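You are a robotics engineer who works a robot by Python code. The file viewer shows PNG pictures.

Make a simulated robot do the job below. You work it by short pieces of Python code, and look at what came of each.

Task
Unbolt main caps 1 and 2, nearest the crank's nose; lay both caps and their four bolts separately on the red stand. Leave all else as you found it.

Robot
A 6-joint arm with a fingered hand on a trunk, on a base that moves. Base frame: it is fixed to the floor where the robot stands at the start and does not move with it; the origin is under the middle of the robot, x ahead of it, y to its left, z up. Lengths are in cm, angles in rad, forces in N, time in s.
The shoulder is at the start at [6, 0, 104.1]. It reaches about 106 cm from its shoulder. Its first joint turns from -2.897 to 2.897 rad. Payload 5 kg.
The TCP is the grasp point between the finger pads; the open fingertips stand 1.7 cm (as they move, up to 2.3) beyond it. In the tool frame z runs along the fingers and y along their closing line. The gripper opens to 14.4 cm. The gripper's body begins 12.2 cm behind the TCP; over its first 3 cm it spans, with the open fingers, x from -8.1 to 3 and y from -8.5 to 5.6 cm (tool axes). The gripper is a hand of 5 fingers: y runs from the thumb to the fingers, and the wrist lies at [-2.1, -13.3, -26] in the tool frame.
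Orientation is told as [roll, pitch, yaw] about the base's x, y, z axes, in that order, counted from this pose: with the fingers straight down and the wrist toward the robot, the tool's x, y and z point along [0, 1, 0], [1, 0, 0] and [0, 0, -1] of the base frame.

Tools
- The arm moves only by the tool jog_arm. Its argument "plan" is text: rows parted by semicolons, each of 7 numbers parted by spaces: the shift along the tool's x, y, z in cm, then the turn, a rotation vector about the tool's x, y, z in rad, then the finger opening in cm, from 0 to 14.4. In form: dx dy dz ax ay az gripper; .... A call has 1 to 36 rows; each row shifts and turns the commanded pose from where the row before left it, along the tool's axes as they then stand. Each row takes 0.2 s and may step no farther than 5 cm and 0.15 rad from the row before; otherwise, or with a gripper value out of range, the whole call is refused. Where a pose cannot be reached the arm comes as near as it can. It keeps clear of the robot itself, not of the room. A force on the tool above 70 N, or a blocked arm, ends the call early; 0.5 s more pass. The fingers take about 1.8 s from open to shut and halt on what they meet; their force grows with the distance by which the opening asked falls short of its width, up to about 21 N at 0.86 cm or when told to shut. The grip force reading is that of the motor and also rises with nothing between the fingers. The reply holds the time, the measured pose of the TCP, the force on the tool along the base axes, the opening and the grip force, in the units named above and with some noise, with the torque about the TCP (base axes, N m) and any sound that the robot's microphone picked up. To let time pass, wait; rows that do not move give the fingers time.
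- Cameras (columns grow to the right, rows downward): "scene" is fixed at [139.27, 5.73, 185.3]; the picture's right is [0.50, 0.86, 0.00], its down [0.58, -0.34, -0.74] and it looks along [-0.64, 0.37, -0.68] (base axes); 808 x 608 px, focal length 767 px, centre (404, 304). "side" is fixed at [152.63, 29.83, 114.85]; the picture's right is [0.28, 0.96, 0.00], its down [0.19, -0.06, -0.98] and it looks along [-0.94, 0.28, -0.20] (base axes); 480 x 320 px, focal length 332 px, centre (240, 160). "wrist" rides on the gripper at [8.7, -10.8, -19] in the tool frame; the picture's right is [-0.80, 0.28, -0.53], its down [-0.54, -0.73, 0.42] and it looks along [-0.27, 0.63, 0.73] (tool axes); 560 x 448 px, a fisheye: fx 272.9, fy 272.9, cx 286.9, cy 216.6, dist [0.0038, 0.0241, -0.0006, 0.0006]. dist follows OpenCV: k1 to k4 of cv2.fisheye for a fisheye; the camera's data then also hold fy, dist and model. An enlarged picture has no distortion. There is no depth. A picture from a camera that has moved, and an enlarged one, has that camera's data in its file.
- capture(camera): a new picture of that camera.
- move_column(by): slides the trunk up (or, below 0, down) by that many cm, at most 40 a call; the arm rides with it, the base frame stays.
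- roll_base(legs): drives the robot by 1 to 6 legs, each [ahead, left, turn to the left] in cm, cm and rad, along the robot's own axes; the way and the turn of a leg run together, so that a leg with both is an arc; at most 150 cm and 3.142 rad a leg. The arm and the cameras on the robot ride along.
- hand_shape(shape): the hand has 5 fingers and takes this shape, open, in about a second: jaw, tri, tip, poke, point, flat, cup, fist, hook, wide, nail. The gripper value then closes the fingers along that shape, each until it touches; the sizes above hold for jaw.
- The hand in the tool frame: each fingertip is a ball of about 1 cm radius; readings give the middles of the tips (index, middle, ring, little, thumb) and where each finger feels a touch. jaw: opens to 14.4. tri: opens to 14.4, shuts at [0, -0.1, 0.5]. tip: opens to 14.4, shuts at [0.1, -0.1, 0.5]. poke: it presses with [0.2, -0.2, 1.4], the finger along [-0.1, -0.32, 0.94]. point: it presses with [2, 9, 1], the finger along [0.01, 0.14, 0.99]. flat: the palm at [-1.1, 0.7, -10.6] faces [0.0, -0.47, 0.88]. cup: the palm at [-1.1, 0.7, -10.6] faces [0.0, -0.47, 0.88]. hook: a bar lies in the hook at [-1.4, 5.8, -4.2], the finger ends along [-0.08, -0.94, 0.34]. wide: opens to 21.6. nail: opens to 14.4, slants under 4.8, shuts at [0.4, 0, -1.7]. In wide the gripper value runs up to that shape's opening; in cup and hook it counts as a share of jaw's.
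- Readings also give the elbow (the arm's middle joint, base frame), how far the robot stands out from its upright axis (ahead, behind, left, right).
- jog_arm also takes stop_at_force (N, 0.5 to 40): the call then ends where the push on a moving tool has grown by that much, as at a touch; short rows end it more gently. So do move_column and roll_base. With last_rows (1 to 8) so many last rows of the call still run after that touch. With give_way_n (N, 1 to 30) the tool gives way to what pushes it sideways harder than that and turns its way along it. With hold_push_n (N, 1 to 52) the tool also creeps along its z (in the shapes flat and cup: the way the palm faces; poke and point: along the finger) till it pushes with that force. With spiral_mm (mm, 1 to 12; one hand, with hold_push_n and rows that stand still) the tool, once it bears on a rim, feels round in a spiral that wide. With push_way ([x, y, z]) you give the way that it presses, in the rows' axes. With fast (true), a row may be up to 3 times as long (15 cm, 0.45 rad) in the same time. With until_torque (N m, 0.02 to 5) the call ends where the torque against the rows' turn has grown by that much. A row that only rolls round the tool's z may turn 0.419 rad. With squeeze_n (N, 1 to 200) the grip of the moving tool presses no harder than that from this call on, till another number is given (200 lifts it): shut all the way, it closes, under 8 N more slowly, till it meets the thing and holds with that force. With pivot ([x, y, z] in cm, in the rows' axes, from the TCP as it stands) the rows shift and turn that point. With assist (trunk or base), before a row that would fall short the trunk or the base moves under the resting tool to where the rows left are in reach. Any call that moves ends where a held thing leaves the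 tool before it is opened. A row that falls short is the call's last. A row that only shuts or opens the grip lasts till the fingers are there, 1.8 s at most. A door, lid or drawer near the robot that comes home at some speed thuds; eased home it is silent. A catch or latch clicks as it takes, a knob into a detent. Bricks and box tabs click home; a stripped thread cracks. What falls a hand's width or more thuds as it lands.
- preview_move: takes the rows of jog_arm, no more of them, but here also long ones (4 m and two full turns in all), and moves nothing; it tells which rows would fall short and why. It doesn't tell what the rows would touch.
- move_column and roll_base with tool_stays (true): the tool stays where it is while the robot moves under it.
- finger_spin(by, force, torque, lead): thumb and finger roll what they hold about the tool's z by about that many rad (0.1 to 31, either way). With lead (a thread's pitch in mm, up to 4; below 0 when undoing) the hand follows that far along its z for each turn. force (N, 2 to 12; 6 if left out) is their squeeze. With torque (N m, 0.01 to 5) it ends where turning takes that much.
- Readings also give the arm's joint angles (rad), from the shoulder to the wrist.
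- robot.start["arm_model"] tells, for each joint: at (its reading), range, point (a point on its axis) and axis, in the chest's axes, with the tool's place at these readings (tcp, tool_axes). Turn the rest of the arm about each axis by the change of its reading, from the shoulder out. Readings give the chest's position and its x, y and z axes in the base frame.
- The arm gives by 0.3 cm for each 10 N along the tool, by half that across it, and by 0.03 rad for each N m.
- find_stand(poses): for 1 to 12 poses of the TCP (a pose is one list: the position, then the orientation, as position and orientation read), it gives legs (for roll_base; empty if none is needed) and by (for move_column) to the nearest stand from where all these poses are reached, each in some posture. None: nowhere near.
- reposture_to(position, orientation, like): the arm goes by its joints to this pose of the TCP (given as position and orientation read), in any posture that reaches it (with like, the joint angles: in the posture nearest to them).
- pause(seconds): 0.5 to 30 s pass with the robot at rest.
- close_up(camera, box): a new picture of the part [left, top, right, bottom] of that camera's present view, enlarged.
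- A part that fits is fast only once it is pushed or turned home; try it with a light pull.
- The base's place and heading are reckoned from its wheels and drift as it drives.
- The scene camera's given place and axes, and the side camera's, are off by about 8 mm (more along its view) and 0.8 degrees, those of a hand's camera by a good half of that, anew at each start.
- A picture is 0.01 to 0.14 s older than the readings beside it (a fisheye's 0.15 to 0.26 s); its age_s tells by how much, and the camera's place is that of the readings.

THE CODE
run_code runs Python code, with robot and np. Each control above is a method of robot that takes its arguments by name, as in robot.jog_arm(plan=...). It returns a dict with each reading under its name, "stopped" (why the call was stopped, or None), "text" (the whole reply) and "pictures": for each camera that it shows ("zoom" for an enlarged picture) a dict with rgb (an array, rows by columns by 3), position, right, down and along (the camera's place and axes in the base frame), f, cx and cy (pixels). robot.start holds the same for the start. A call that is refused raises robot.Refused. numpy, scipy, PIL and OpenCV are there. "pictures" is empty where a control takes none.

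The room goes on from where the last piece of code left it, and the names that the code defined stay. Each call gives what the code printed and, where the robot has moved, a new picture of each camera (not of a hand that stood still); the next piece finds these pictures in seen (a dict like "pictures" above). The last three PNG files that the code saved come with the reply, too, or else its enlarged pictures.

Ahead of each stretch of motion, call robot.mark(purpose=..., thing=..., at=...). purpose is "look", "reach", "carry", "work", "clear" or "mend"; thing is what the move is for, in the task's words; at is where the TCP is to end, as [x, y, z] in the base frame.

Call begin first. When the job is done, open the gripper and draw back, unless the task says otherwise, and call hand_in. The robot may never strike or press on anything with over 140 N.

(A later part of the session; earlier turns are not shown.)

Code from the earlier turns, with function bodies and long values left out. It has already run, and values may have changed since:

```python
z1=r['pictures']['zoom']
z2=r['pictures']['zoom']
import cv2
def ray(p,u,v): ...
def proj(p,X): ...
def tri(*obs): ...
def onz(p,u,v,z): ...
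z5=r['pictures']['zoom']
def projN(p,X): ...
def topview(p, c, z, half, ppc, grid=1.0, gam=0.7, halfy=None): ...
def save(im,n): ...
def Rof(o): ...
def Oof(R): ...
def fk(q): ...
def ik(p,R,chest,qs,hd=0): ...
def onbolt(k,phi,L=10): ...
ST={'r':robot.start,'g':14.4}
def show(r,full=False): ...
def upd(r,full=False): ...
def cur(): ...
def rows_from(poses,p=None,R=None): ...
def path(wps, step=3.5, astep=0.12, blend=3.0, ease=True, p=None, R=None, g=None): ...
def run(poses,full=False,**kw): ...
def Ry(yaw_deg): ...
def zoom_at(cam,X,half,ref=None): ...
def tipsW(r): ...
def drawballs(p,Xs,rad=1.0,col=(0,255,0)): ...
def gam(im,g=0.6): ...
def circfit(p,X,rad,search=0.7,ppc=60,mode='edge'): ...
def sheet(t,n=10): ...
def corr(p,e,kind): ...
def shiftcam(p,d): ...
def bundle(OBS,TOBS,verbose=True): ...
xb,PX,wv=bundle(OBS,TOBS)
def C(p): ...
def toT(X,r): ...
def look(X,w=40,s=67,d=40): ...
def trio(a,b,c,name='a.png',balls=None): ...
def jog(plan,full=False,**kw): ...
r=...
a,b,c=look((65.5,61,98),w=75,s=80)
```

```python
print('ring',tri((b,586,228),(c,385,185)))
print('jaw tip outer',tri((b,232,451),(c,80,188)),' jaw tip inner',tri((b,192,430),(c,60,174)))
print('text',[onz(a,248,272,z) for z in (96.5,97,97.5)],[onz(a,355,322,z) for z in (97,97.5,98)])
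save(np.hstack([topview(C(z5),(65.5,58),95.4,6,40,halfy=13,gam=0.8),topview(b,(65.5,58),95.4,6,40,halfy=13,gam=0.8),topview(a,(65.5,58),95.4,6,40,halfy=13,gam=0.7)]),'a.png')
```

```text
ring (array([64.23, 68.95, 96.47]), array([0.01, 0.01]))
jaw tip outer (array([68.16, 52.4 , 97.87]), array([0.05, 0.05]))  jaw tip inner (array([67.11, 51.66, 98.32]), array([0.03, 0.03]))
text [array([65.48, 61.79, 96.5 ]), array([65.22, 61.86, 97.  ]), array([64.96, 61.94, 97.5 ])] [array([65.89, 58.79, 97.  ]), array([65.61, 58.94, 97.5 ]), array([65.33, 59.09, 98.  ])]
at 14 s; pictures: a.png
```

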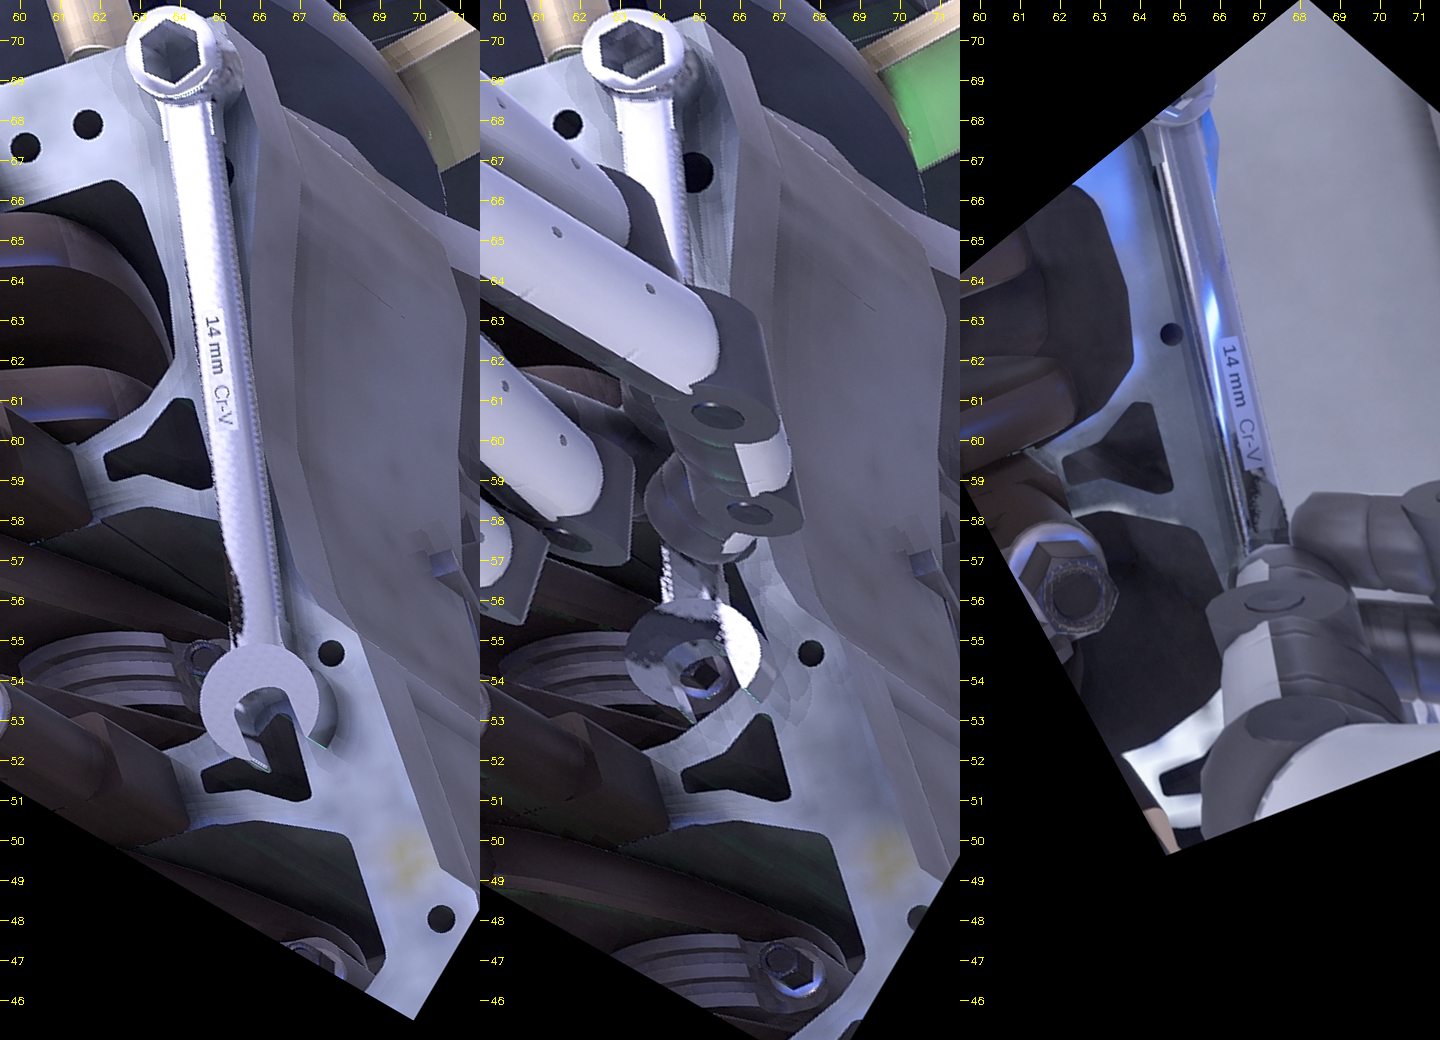

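```python
robot.mark(purpose='mend',thing='14 mm spanner',at=[66.3,55.6,96.95])
r=jog('-0.3 0 0.3 0 0 0 0; -0.6 0 0.5 0 0 0 0; -0.6 0 0.4 0 0 0 0; -0.4 0 0.3 0 0 0 0; -0.1 0 0.2 0 0 0 0',True,stop_at_force=4)
a,b,c=look((65.5,58,97),w=75,s=80)
print(tipsW(r))
trio(a,b,c)
```

```text
t 16.1 pos [66.42, 55.47, 97.26] ori [-0.006, -0.005, 0.125] F [-0.2, 0.2, 1.2] T [-0.02, -0.02, 0.01] w 0.8 ff 21.2 stopped: None
clock: 16.1
position: [66.42, 55.47, 97.26]
orientation: [-0.006, -0.005, 0.125]
contact_force: [-0.2, 0.2, 1.2]
wrist_torque: [-0.02, -0.02, 0.01]
grip_width: 0.8
finger_force: 21.2
shape: tri
fingertips: [[1.09, 1.01, 0.29], [-1.18, 1.12, 0.42], [-3.61, -0.55, -9.26], [-5.28, -0.73, -10.08], [0.0, -0.42, 0.04]]
touch: [-, [-0.96, 0.78, 1.25], -, -, [-0.29, -0.18, 0.92]]
joint angles: [-0.955, 0.468, 0.0, 1.456, -0.904, 0.998, 0.902]
elbow: [30.24, 18.8, 133.93]
joints allow a turn about the tool's z of: [1.047, -2.269]
trunk travel left (down, up): [-45.0, 14.0]
robot x, y, heading: [12.87, 3.33, 0.002]
stands out: [60.8, 31.9, 61.2, 31.9]
chest position: [13.03, 3.41, 104.16]
chest axes: [[1.0, 0.0009, -0.0006], [-0.0009, 1.0, -0.0018], [0.0006, 0.0018, 1.0]]
[[ 67.29  56.68  96.97]
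 [ 67.68  54.44  96.85]
 [ 66.27  51.87 106.54]
 [ 66.3   50.19 107.37]
 [ 66.    55.42  97.22]]
at 16 s; pictures: scene, wrist, side, a.png, s_a.png
```

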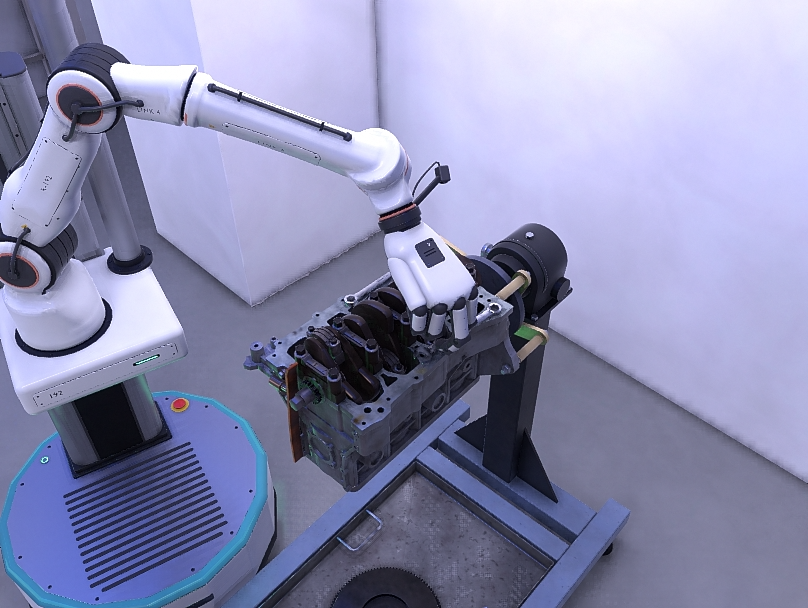

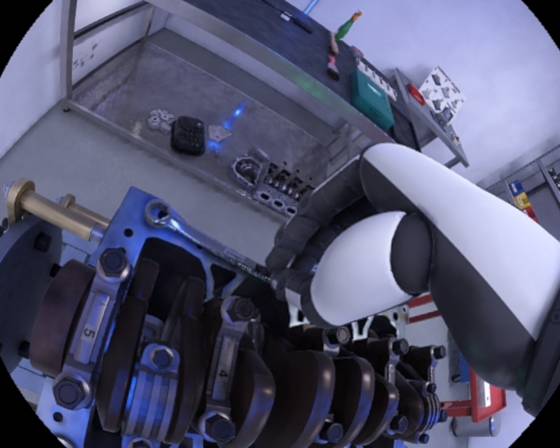

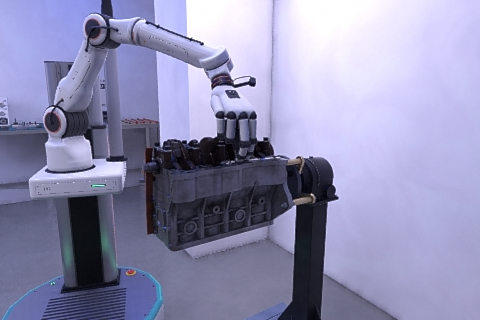

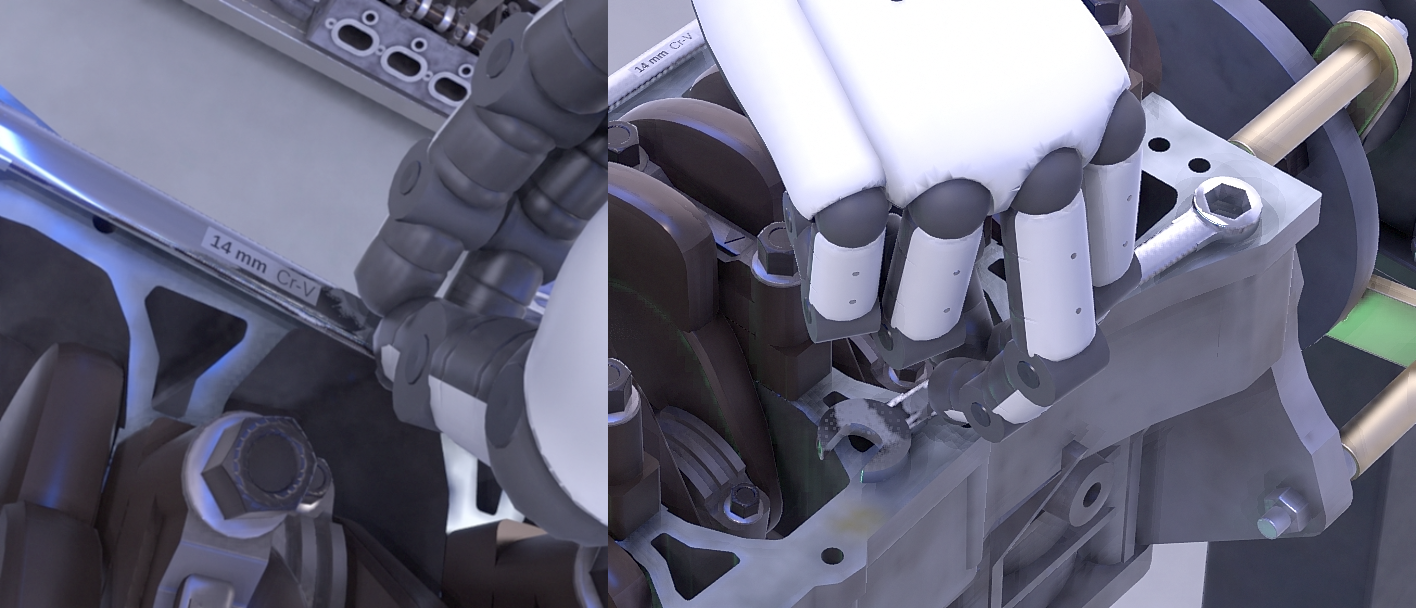

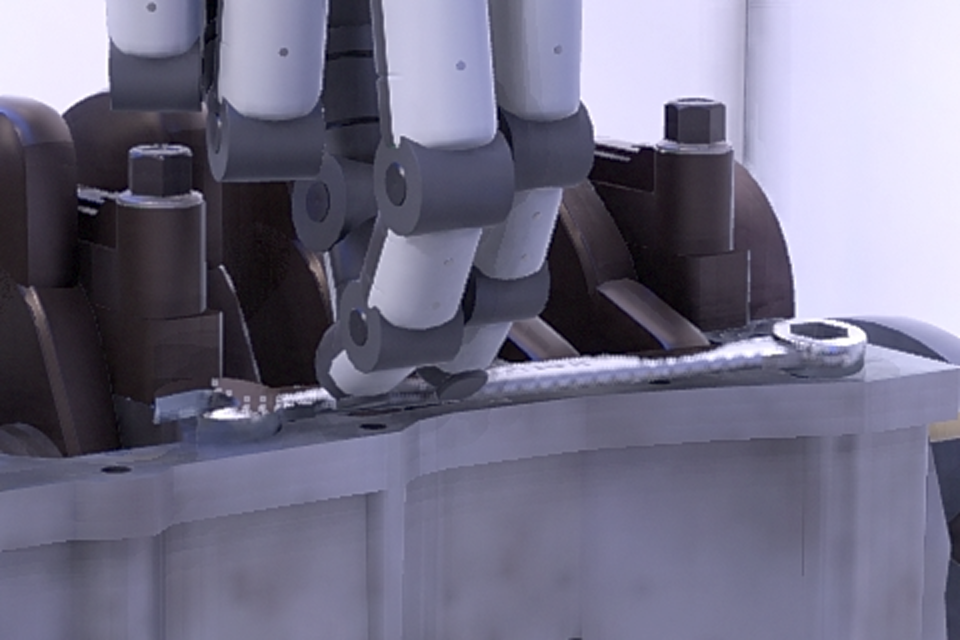

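```python
r=jog('0 0 0 0 0 0 1.9; 0 0 -0.4 0 0 0 2.0; 0.4 0 -1.5 0 0 0 2.2; 0.6 0 -3 0 0 0 2.5; 0.4 0 -2.2 0 0 0 2.5; 0.1 0 -0.9 0 0 0 2.5')
r=upd(robot.hand_shape(shape='nail'),True); ST['g']=14.4
a,b,c=look((65.5,58,96),w=75,s=80)
trio(a,b,c)
```

```text
t 18.2 pos [66.21, 57.06, 105.16] ori [-0.007, -0.002, 0.126] F [0.4, 0.1, 0.2] T [-0.04, 0.02, 0.0] w 2.5 ff 0.0 stopped: None
t 19.1 pos [66.11, 56.92, 105.16] ori [-0.005, -0.004, 0.123] F [-0.5, 0.5, -0.7] T [0.0, 0.0, 0.01] w 13.9 ff 0.1 stopped: None
clock: 19.1
position: [66.11, 56.92, 105.16]
orientation: [-0.005, -0.004, 0.123]
contact_force: [-0.5, 0.5, -0.7]
wrist_torque: [0.0, 0.0, 0.01]
grip_width: 13.9
finger_force: 0.1
shape: nail
fingertips: [[0.07, 8.01, 0.47], [-1.22, -0.48, -6.5], [-3.5, -0.98, -7.91], [-5.21, -1.25, -8.77], [-0.04, -8.2, 0.26]]
joint angles: [-0.974, 0.463, 0.0, 1.271, -0.895, 1.203, 0.721]
elbow: [29.95, 19.51, 133.91]
trunk travel left (down, up): [-45.0, 14.0]
robot x, y, heading: [12.87, 3.33, 0.002]
stands out: [62.4, 31.9, 62.8, 31.9]
chest position: [13.04, 3.42, 104.16]
chest axes: [[1.0, 0.0008, -0.0007], [-0.0008, 1.0, -0.0019], [0.0007, 0.0019, 1.0]]
at 19 s; pictures: scene, wrist, side, a.png, s_a.png
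```

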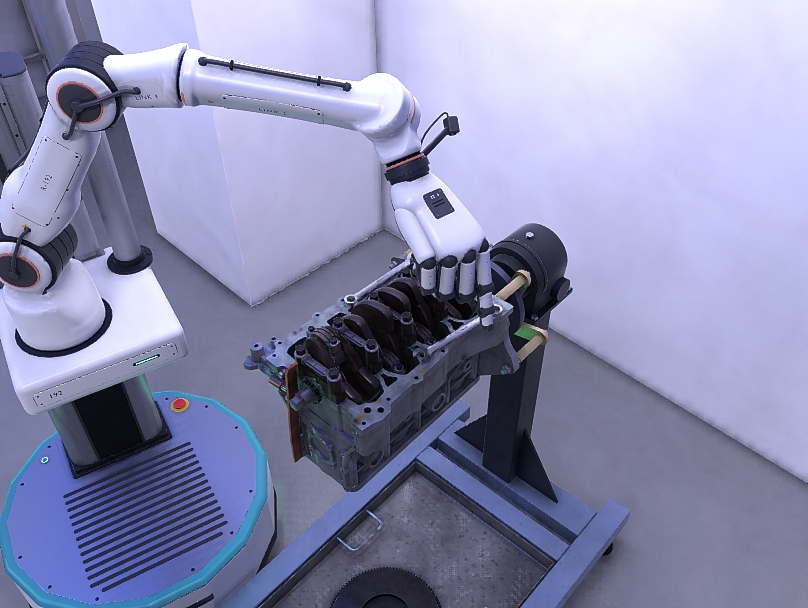

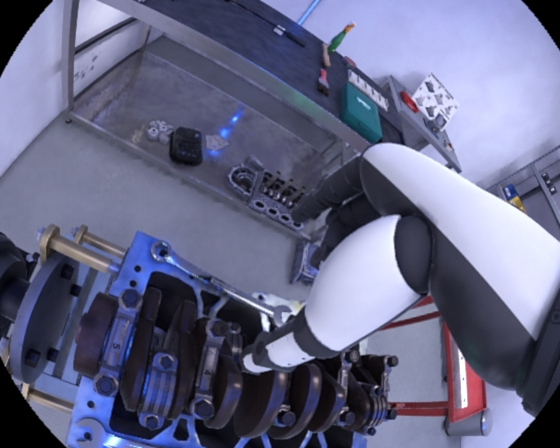

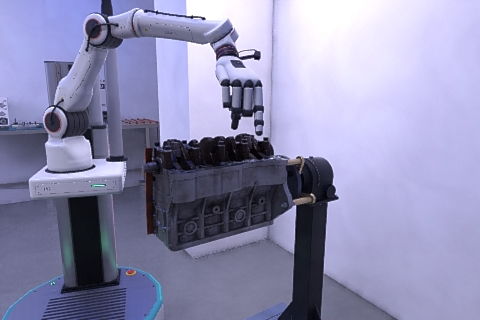

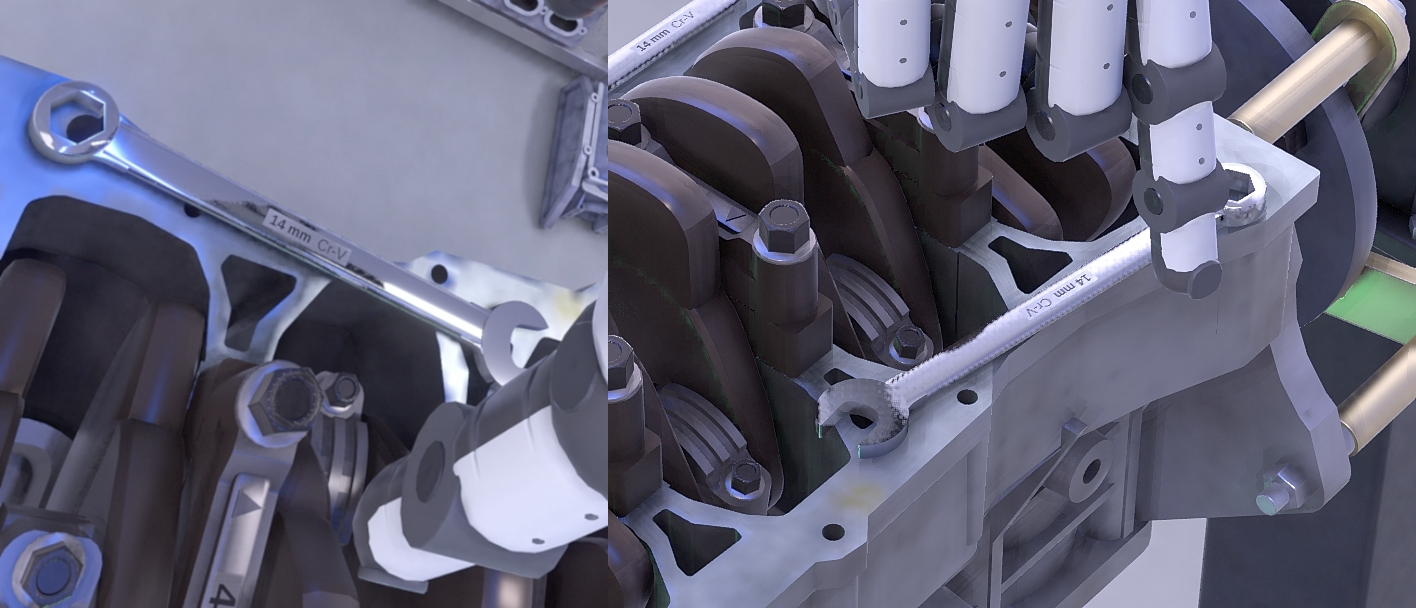

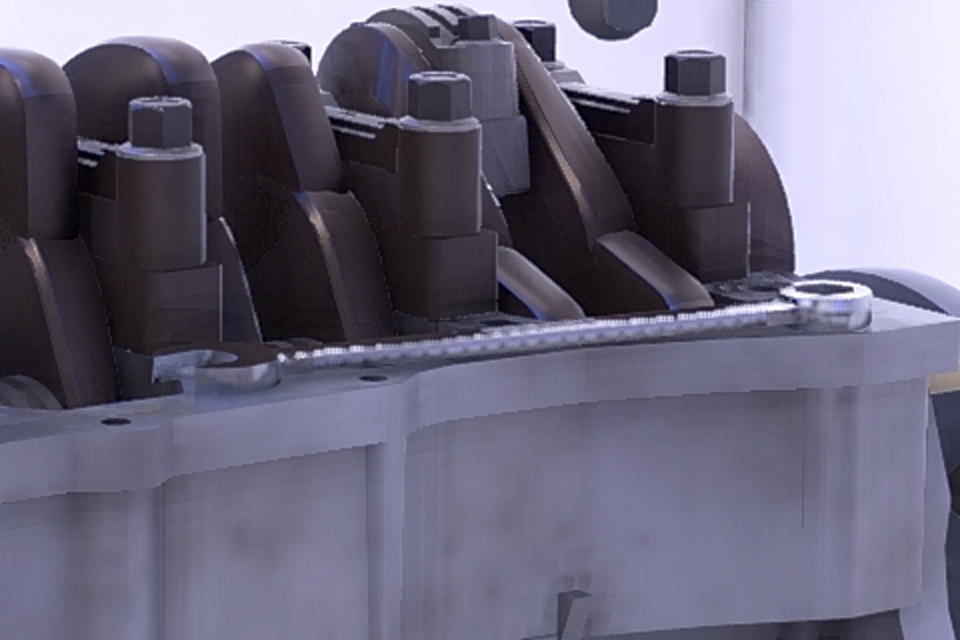

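```python
save(np.hstack([topview(b,(66,59),96.0,5,45,halfy=11,gam=0.8),topview(a,(66,59),96.0,5,45,halfy=11)]),'b.png')
print(tri((a,75*560/608,117*560/608),(c,827/2,290/2)), tri((a,268*560/608,217*560/608),(b,1090-608,280)),tri((a,345*560/608,254*560/608),(b,1028-608,314)))
robot.mark(purpose='reach',thing='14 mm spanner',at=[66.3,57.0,94.6])
r=jog('0 0 0.2 0 0 0 9; 0 0 0.2 0 0 0 5; 0 0 0.3 0 0 0 2.4; 0 0 0.4 0 0 0 2.4; 0 0 0.5 0 0 0 2.4; 0 0 0.6 0 0 0 2.4; 0 0 0.7 0 0 0 2.4; 0 0 0.8 0 0 0 2.4; 0 0 0.8 0 0 0 2.4;0 0 0.5 0 0 0 2.4',True)
a,b,c=look(np.array(r['position'])+[-1,0,1.5],w=55)
print(tipsW(r))
trio(a,b,c,balls=tipsW(r)[[0,4]])
```

```text
(array([64.67, 67.09, 96.24]), array([0.02, 0.02])) (array([65.71, 60.74, 95.83]), array([0., 0.])) (array([66.12, 58.04, 95.99]), array([0.01, 0.01]))
t 21.6 pos [66.26, 57.1, 100.23] ori [-0.005, -0.004, 0.123] F [0.1, 0.1, -0.4] T [0.0, 0.02, -0.02] w 2.49 ff 0.1 stopped: None
clock: 21.6
position: [66.26, 57.1, 100.23]
orientation: [-0.005, -0.004, 0.123]
contact_force: [0.1, 0.1, -0.4]
wrist_torque: [0.0, 0.02, -0.02]
grip_width: 2.49
finger_force: 0.1
shape: nail
fingertips: [[0.42, 2.15, -1.57], [-1.2, -0.61, -6.69], [-3.5, -0.98, -7.91], [-5.3, -1.15, -8.87], [0.28, -2.62, -1.77]]
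joint angles: [-0.972, 0.483, 0.0, 1.36, -0.899, 1.089, 0.831]
elbow: [30.35, 19.6, 133.32]
joints allow a turn about the tool's z of: [1.047, -2.094]
trunk travel left (down, up): [-45.0, 14.0]
robot x, y, heading: [12.87, 3.33, 0.002]
stands out: [61.1, 31.9, 62.8, 31.9]
chest position: [13.04, 3.42, 104.16]
chest axes: [[1.0, 0.0008, -0.0007], [-0.0008, 1.0, -0.0019], [0.0007, 0.0019, 1.0]]
[[ 68.34  57.79 101.81]
 [ 65.77  55.86 106.92]
 [ 65.68  53.54 108.15]
 [ 65.73  51.74 109.12]
 [ 63.62  57.06 101.99]]
at 22 s; pictures: scene, wrist, side, b.png, a.png, s_a.png
```

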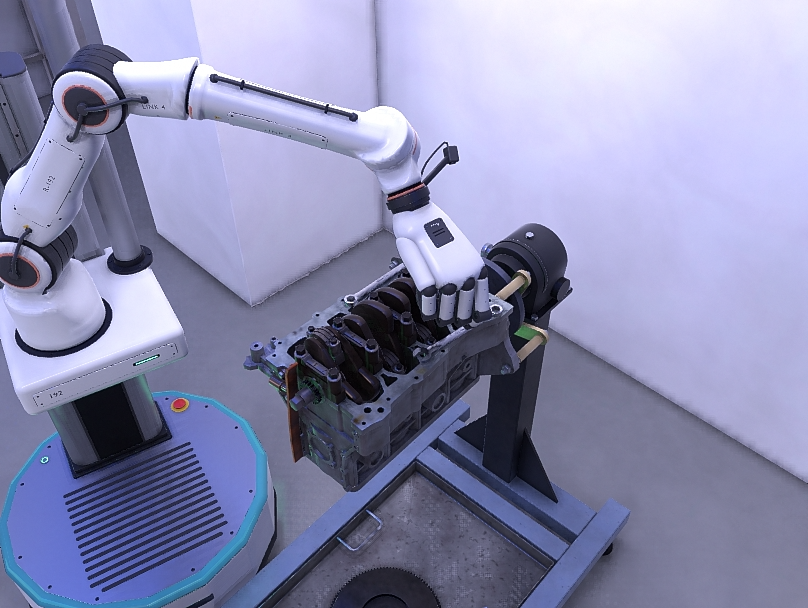

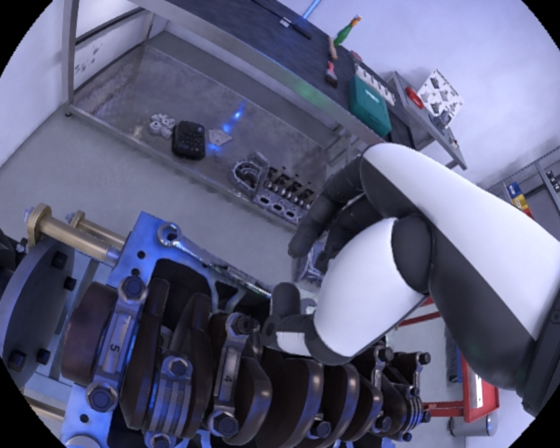

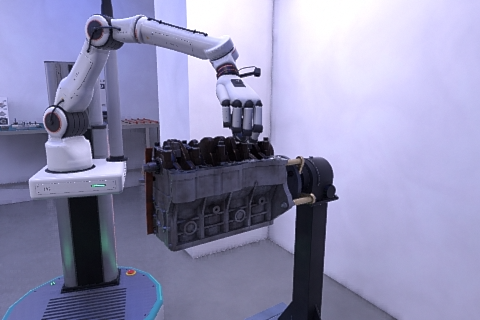

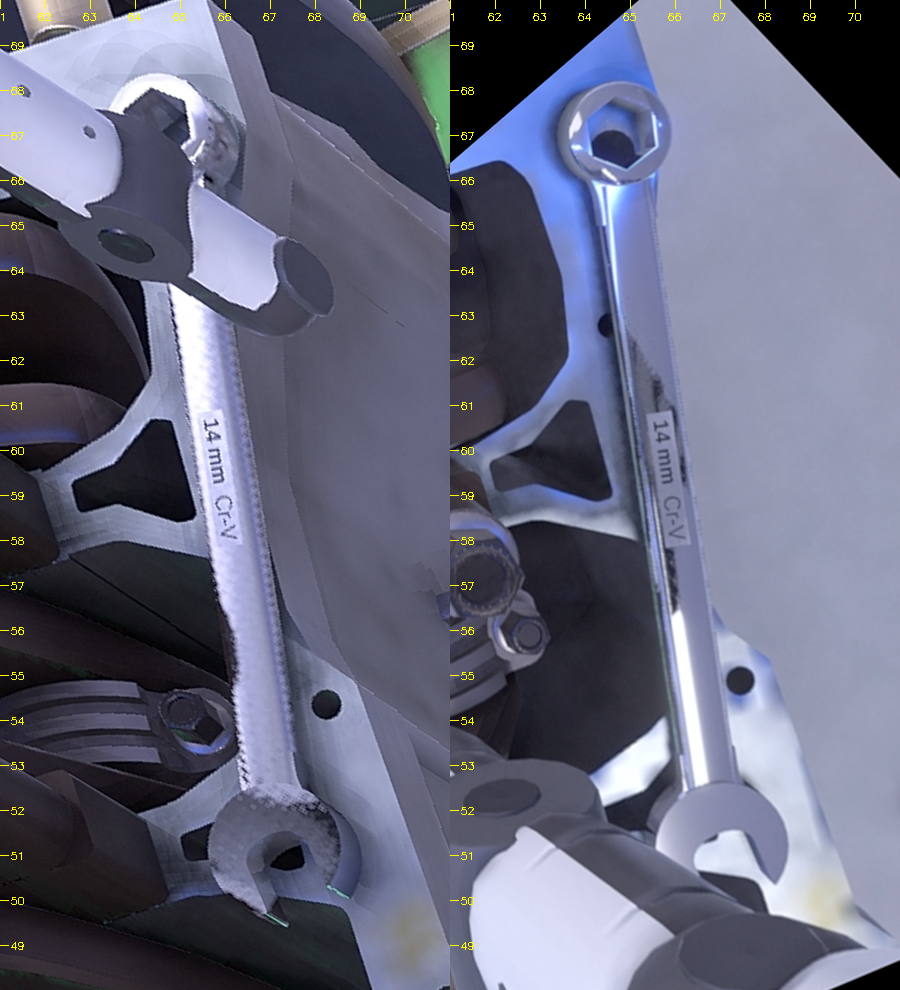

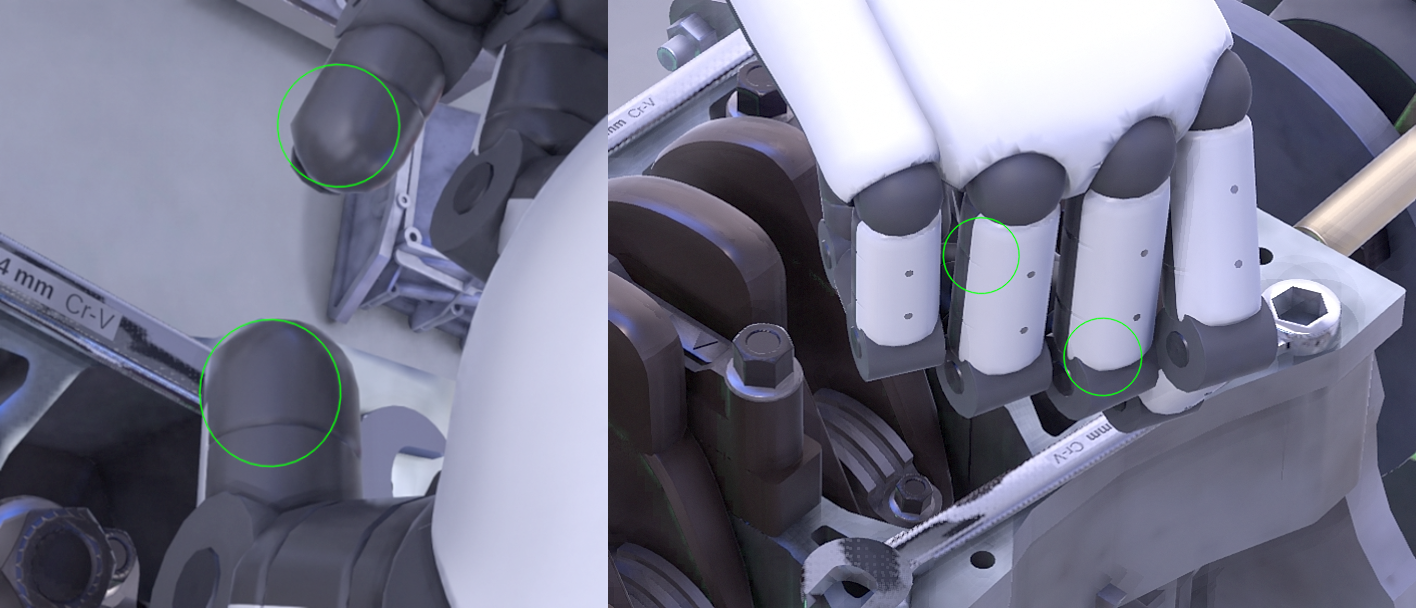

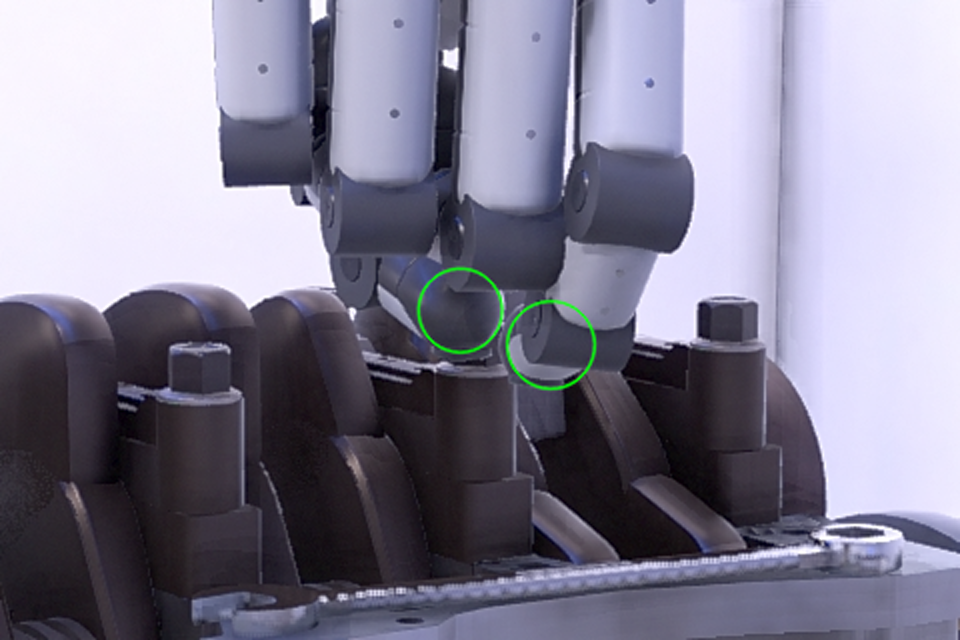

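```python
Rt=Rof(r['orientation'])
o1,d1=ray(a,200*560/608,577*560/608); o2,d2=ray(c,176,131.5)
for w in (2.2,):
    o2b=o2+Rt[:,0]*w
    A=np.array([d1,-d2]).T; t=np.linalg.lstsq(A,o2b-o1,rcond=None)[0]; print(w,toT(o1+t[0]*d1,r),toT(o2+t[1]*d2,r), o1+t[0]*d1,o2+t[1]*d2)
a2=C(robot.close_up(camera='wrist',box=[215,250,365,400])['pictures']['zoom'])
save(gam(a2['rgb']),'a.png')
# crank webs between caps 3 and 4, seen in planes across the engine axis
EV=np.array([np.cos(np.radians(107.6)),np.sin(np.radians(107.6)),0]); EU=np.array([EV[1],-EV[0],0]); EO=(PX['1n']+PX['1f'])/2; EO[2]=0
def eng(u,v,z): return EO+u*EU+v*EV+np.array([0,0,z])
def toE(X): d=np.array(X)-EO; return np.array([d@EU,d@EV,d[2]])
def sect(p,v,u0=-8,u1=12,z0=90,z1=104,ppc=35):
    us=np.arange(u0,u1,1/ppc); zs=np.arange(z1,z0,-1/ppc); U,Z=np.meshgrid(us,zs)
    P=EO+U[...,None]*EU+v*EV+Z[...,None]*np.array([0,0,1.])
    x,y=projN(p,P); im=gam(cv2.remap(np.ascontiguousarray(p['rgb']),x.astype('f4'),y.astype('f4'),cv2.INTER_CUBIC),0.55)
    for u in range(u0,u1):
        for z in range(z0,z1): cv2.circle(im,(int((u-u0)*ppc),int((z1-z)*ppc)),1,(255,255,0),-1)
        cv2.putText(im,str(u),(int((u-u0)*ppc)-4,12),0,0.35,(255,255,0),1)
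    for z in range(z0,z1): cv2.putText(im,str(z),(2,int((z1-z)*ppc)+4),0,0.35,(255,255,0),1)
    return im
zz=C(z2); 
save(np.vstack([np.hstack([sect(zz,21.1),sect(zz,17.3)]),np.hstack([sect(zz,22.9),sect(C(z1),9.3)])]),'b.png')
print(toE([66.3,57,0]),toE([61,56.3,0]))
```

```text
2.2 [ 0.87 -5.61 -2.63] [-1.28 -5.58 -2.61] [ 60.58  57.28 102.83] [ 60.86  55.16 102.82]
[ 8.81 20.8   0.  ] [ 3.54 21.73  0.  ]
at 22 s; pictures: a.png, b.png
```

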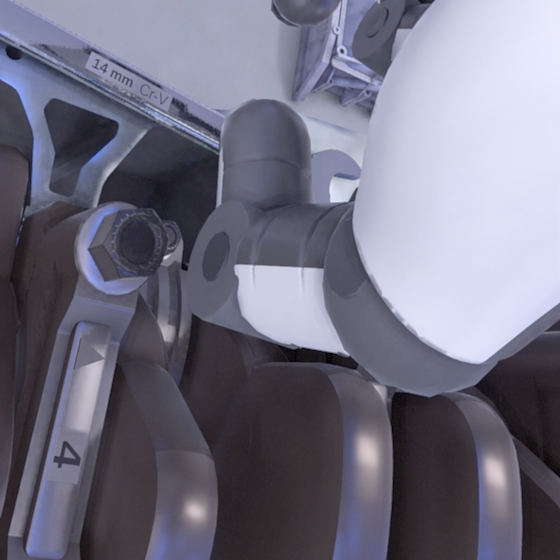

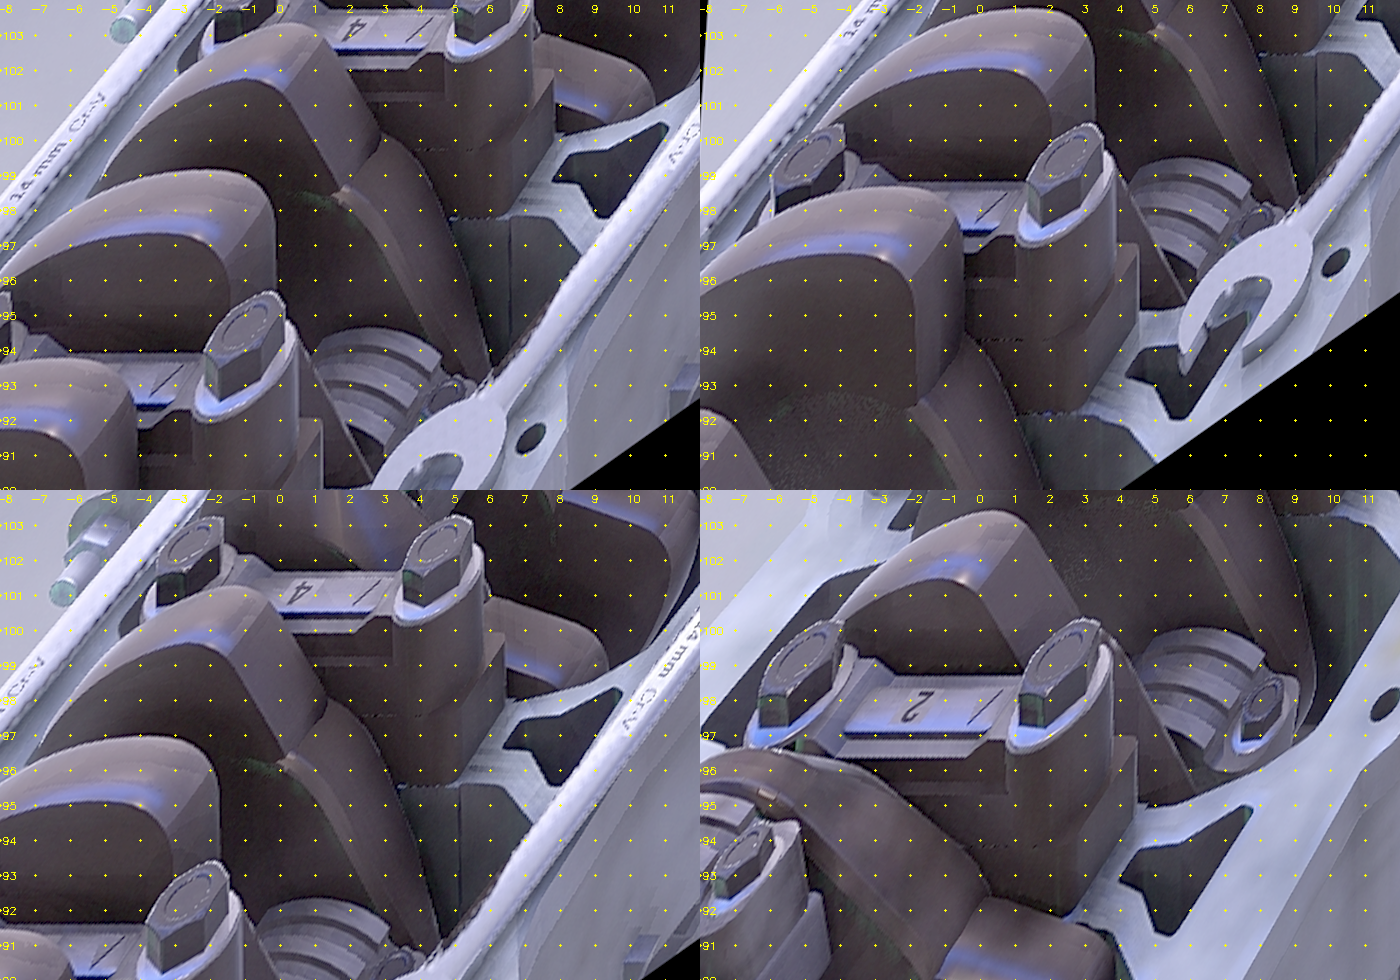

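```python
r=run(path([([66.66,56.61,97.5],Ry(8.7),1.8),([66.66,56.61,94.6],Ry(8.7),1.8)],step=0.55,blend=1),True,stop_at_force=3)
a,b,c=look((65.5,57,96.3),w=55)
print(tipsW(r))
trio(a,b,c,balls=tipsW(r)[[0,4]])
```

```text
t 24.4 pos [66.68, 56.29, 94.42] ori [0.003, 0.004, 0.152] F [0.1, -0.3, 0.8] T [-0.02, 0.02, 0.0] w 1.77 ff 0.1 stopped: None
clock: 24.4
position: [66.68, 56.29, 94.42]
orientation: [0.003, 0.004, 0.152]
contact_force: [0.1, -0.3, 0.8]
wrist_torque: [-0.02, 0.02, 0.0]
grip_width: 1.77
finger_force: 0.1
shape: nail
fingertips: [[0.41, 1.93, -1.54], [-1.15, -0.53, -6.7], [-3.5, -0.98, -7.91], [-5.18, -1.2, -8.79], [0.26, -1.98, -1.8]]
joint angles: [-0.953, 0.511, 0.0, 1.459, -0.888, 0.93, 0.927]
elbow: [31.14, 20.17, 132.88]
joints allow a turn about the tool's z of: [1.047, -0.524]
trunk travel left (down, up): [-45.0, 14.0]
robot x, y, heading: [12.87, 3.33, 0.002]
stands out: [61.4, 31.9, 61.8, 31.9]
chest position: [13.04, 3.43, 104.16]
chest axes: [[1.0, 0.0008, -0.0008], [-0.0008, 1.0, -0.0019], [0.0008, 0.0019, 1.0]]
[[ 68.53  56.98  95.95]
 [ 66.36  55.06 101.12]
 [ 66.28  52.66 102.32]
 [ 66.32  50.97 103.2 ]
 [ 64.69  56.24  96.23]]
at 24 s; pictures: scene, wrist, side, a.png, s_a.png
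```

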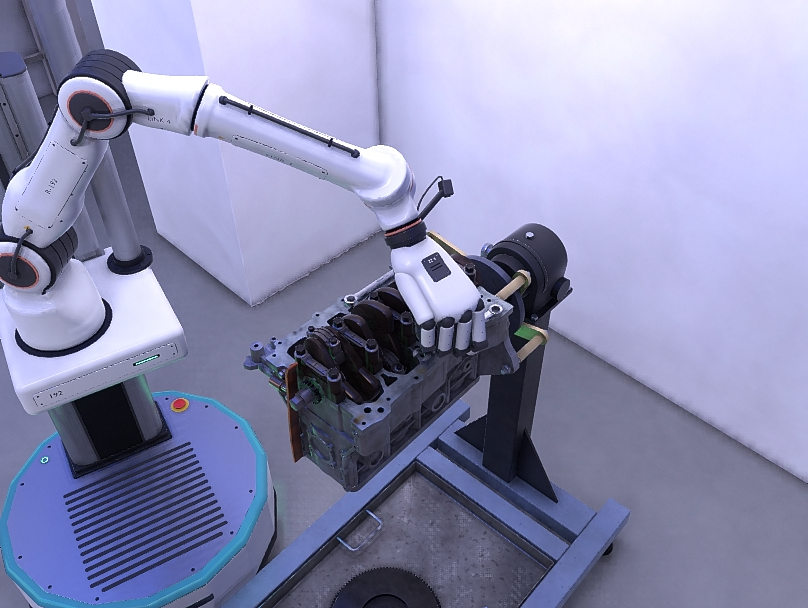

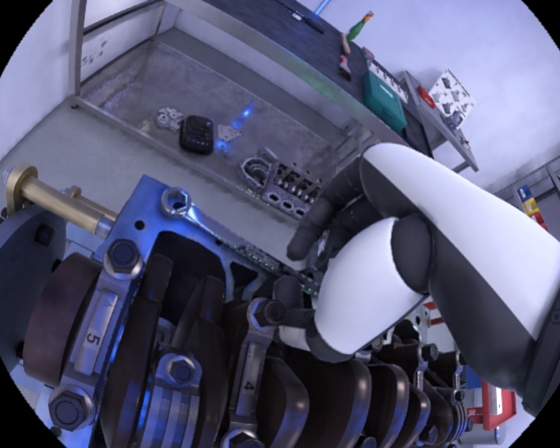

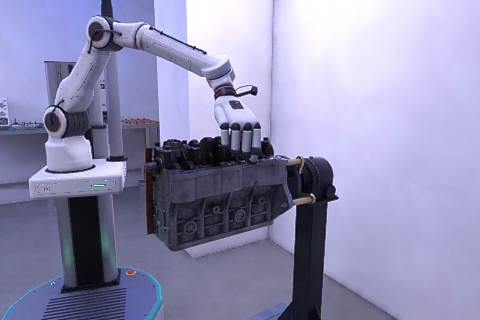

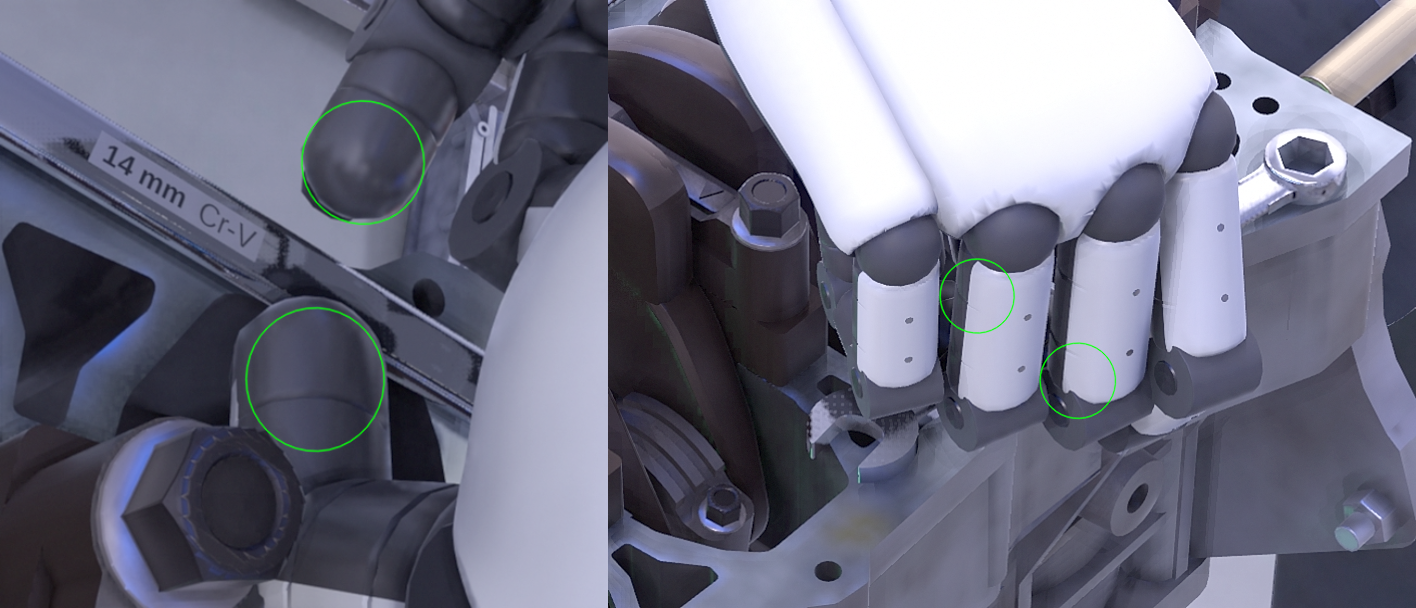

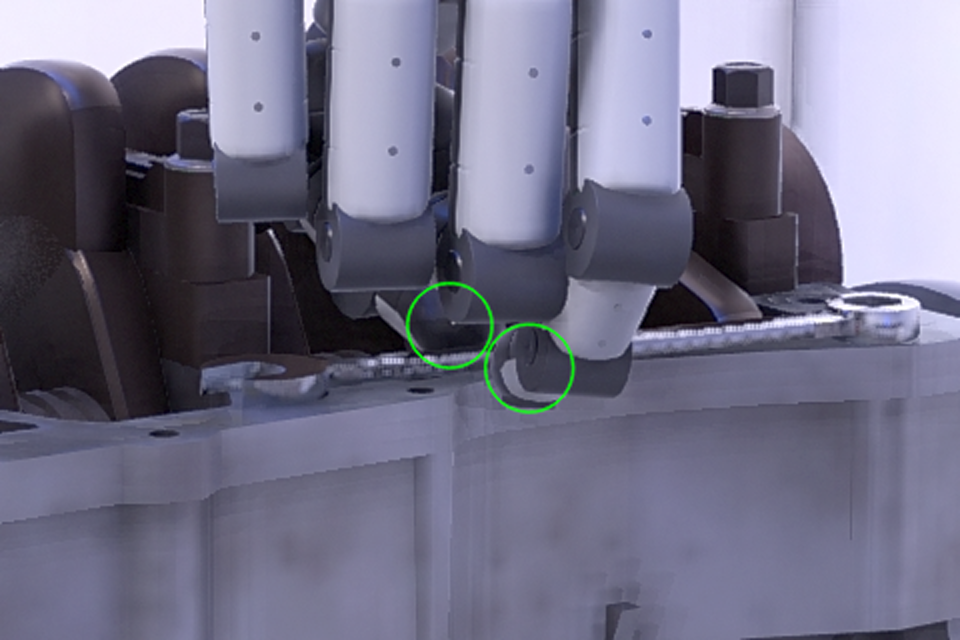

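```python
r=jog('0.15 -0.12 -0.06 0 0 0 1.6; 0.15 -0.15 -0.06 0 0 0 1.3; 0 0 0 0 0 0 0; 0 0 0 0 0 0 0; 0 0 0 0 0 0 0',True,squeeze_n=7)
a,b,c=look((65.5,57,96.3),w=55)
print(tipsW(r))
trio(a,b,c)
```

```text
t 26.5 pos [66.38, 56.69, 94.62] ori [0.003, 0.002, 0.152] F [0.0, -0.1, 1.4] T [0.0, -0.04, 0.03] w 0.81 ff 5.1 stopped: None
clock: 26.5
position: [66.38, 56.69, 94.62]
orientation: [0.003, 0.002, 0.152]
contact_force: [0.0, -0.1, 1.4]
mean force: [0.06, -0.25, 0.52]
wrist_torque: [0.0, -0.04, 0.03]
grip_width: 0.81
finger_force: 5.1
shape: nail
fingertips: [[0.47, 1.31, -1.66], [-1.23, -0.48, -7.85], [-3.53, -0.96, -8.83], [-5.14, -0.92, -9.62], [0.28, -1.47, -1.88]]
touch: [[0.4, 0.54, -1.22], -, -, -, [0.29, -0.55, -1.19]]
joint angles: [-0.96, 0.51, 0.0, 1.457, -0.892, 0.937, 0.93]
elbow: [31.02, 20.06, 133.06]
joints allow a turn about the tool's z of: [1.047, -0.524]
trunk travel left (down, up): [-45.0, 14.0]
robot x, y, heading: [12.87, 3.33, 0.002]
stands out: [60.6, 31.9, 62.0, 31.9]
chest position: [13.04, 3.42, 104.16]
chest axes: [[1.0, 0.0008, -0.0007], [-0.0008, 1.0, -0.0019], [0.0007, 0.0019, 1.0]]
[[ 67.61  57.35  96.28]
 [ 66.11  55.38 102.47]
 [ 65.99  53.03 103.44]
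 [ 66.27  51.44 104.23]
 [ 64.89  56.74  96.5 ]]
at 27 s; pictures: scene, wrist, side, a.png, s_a.png
```

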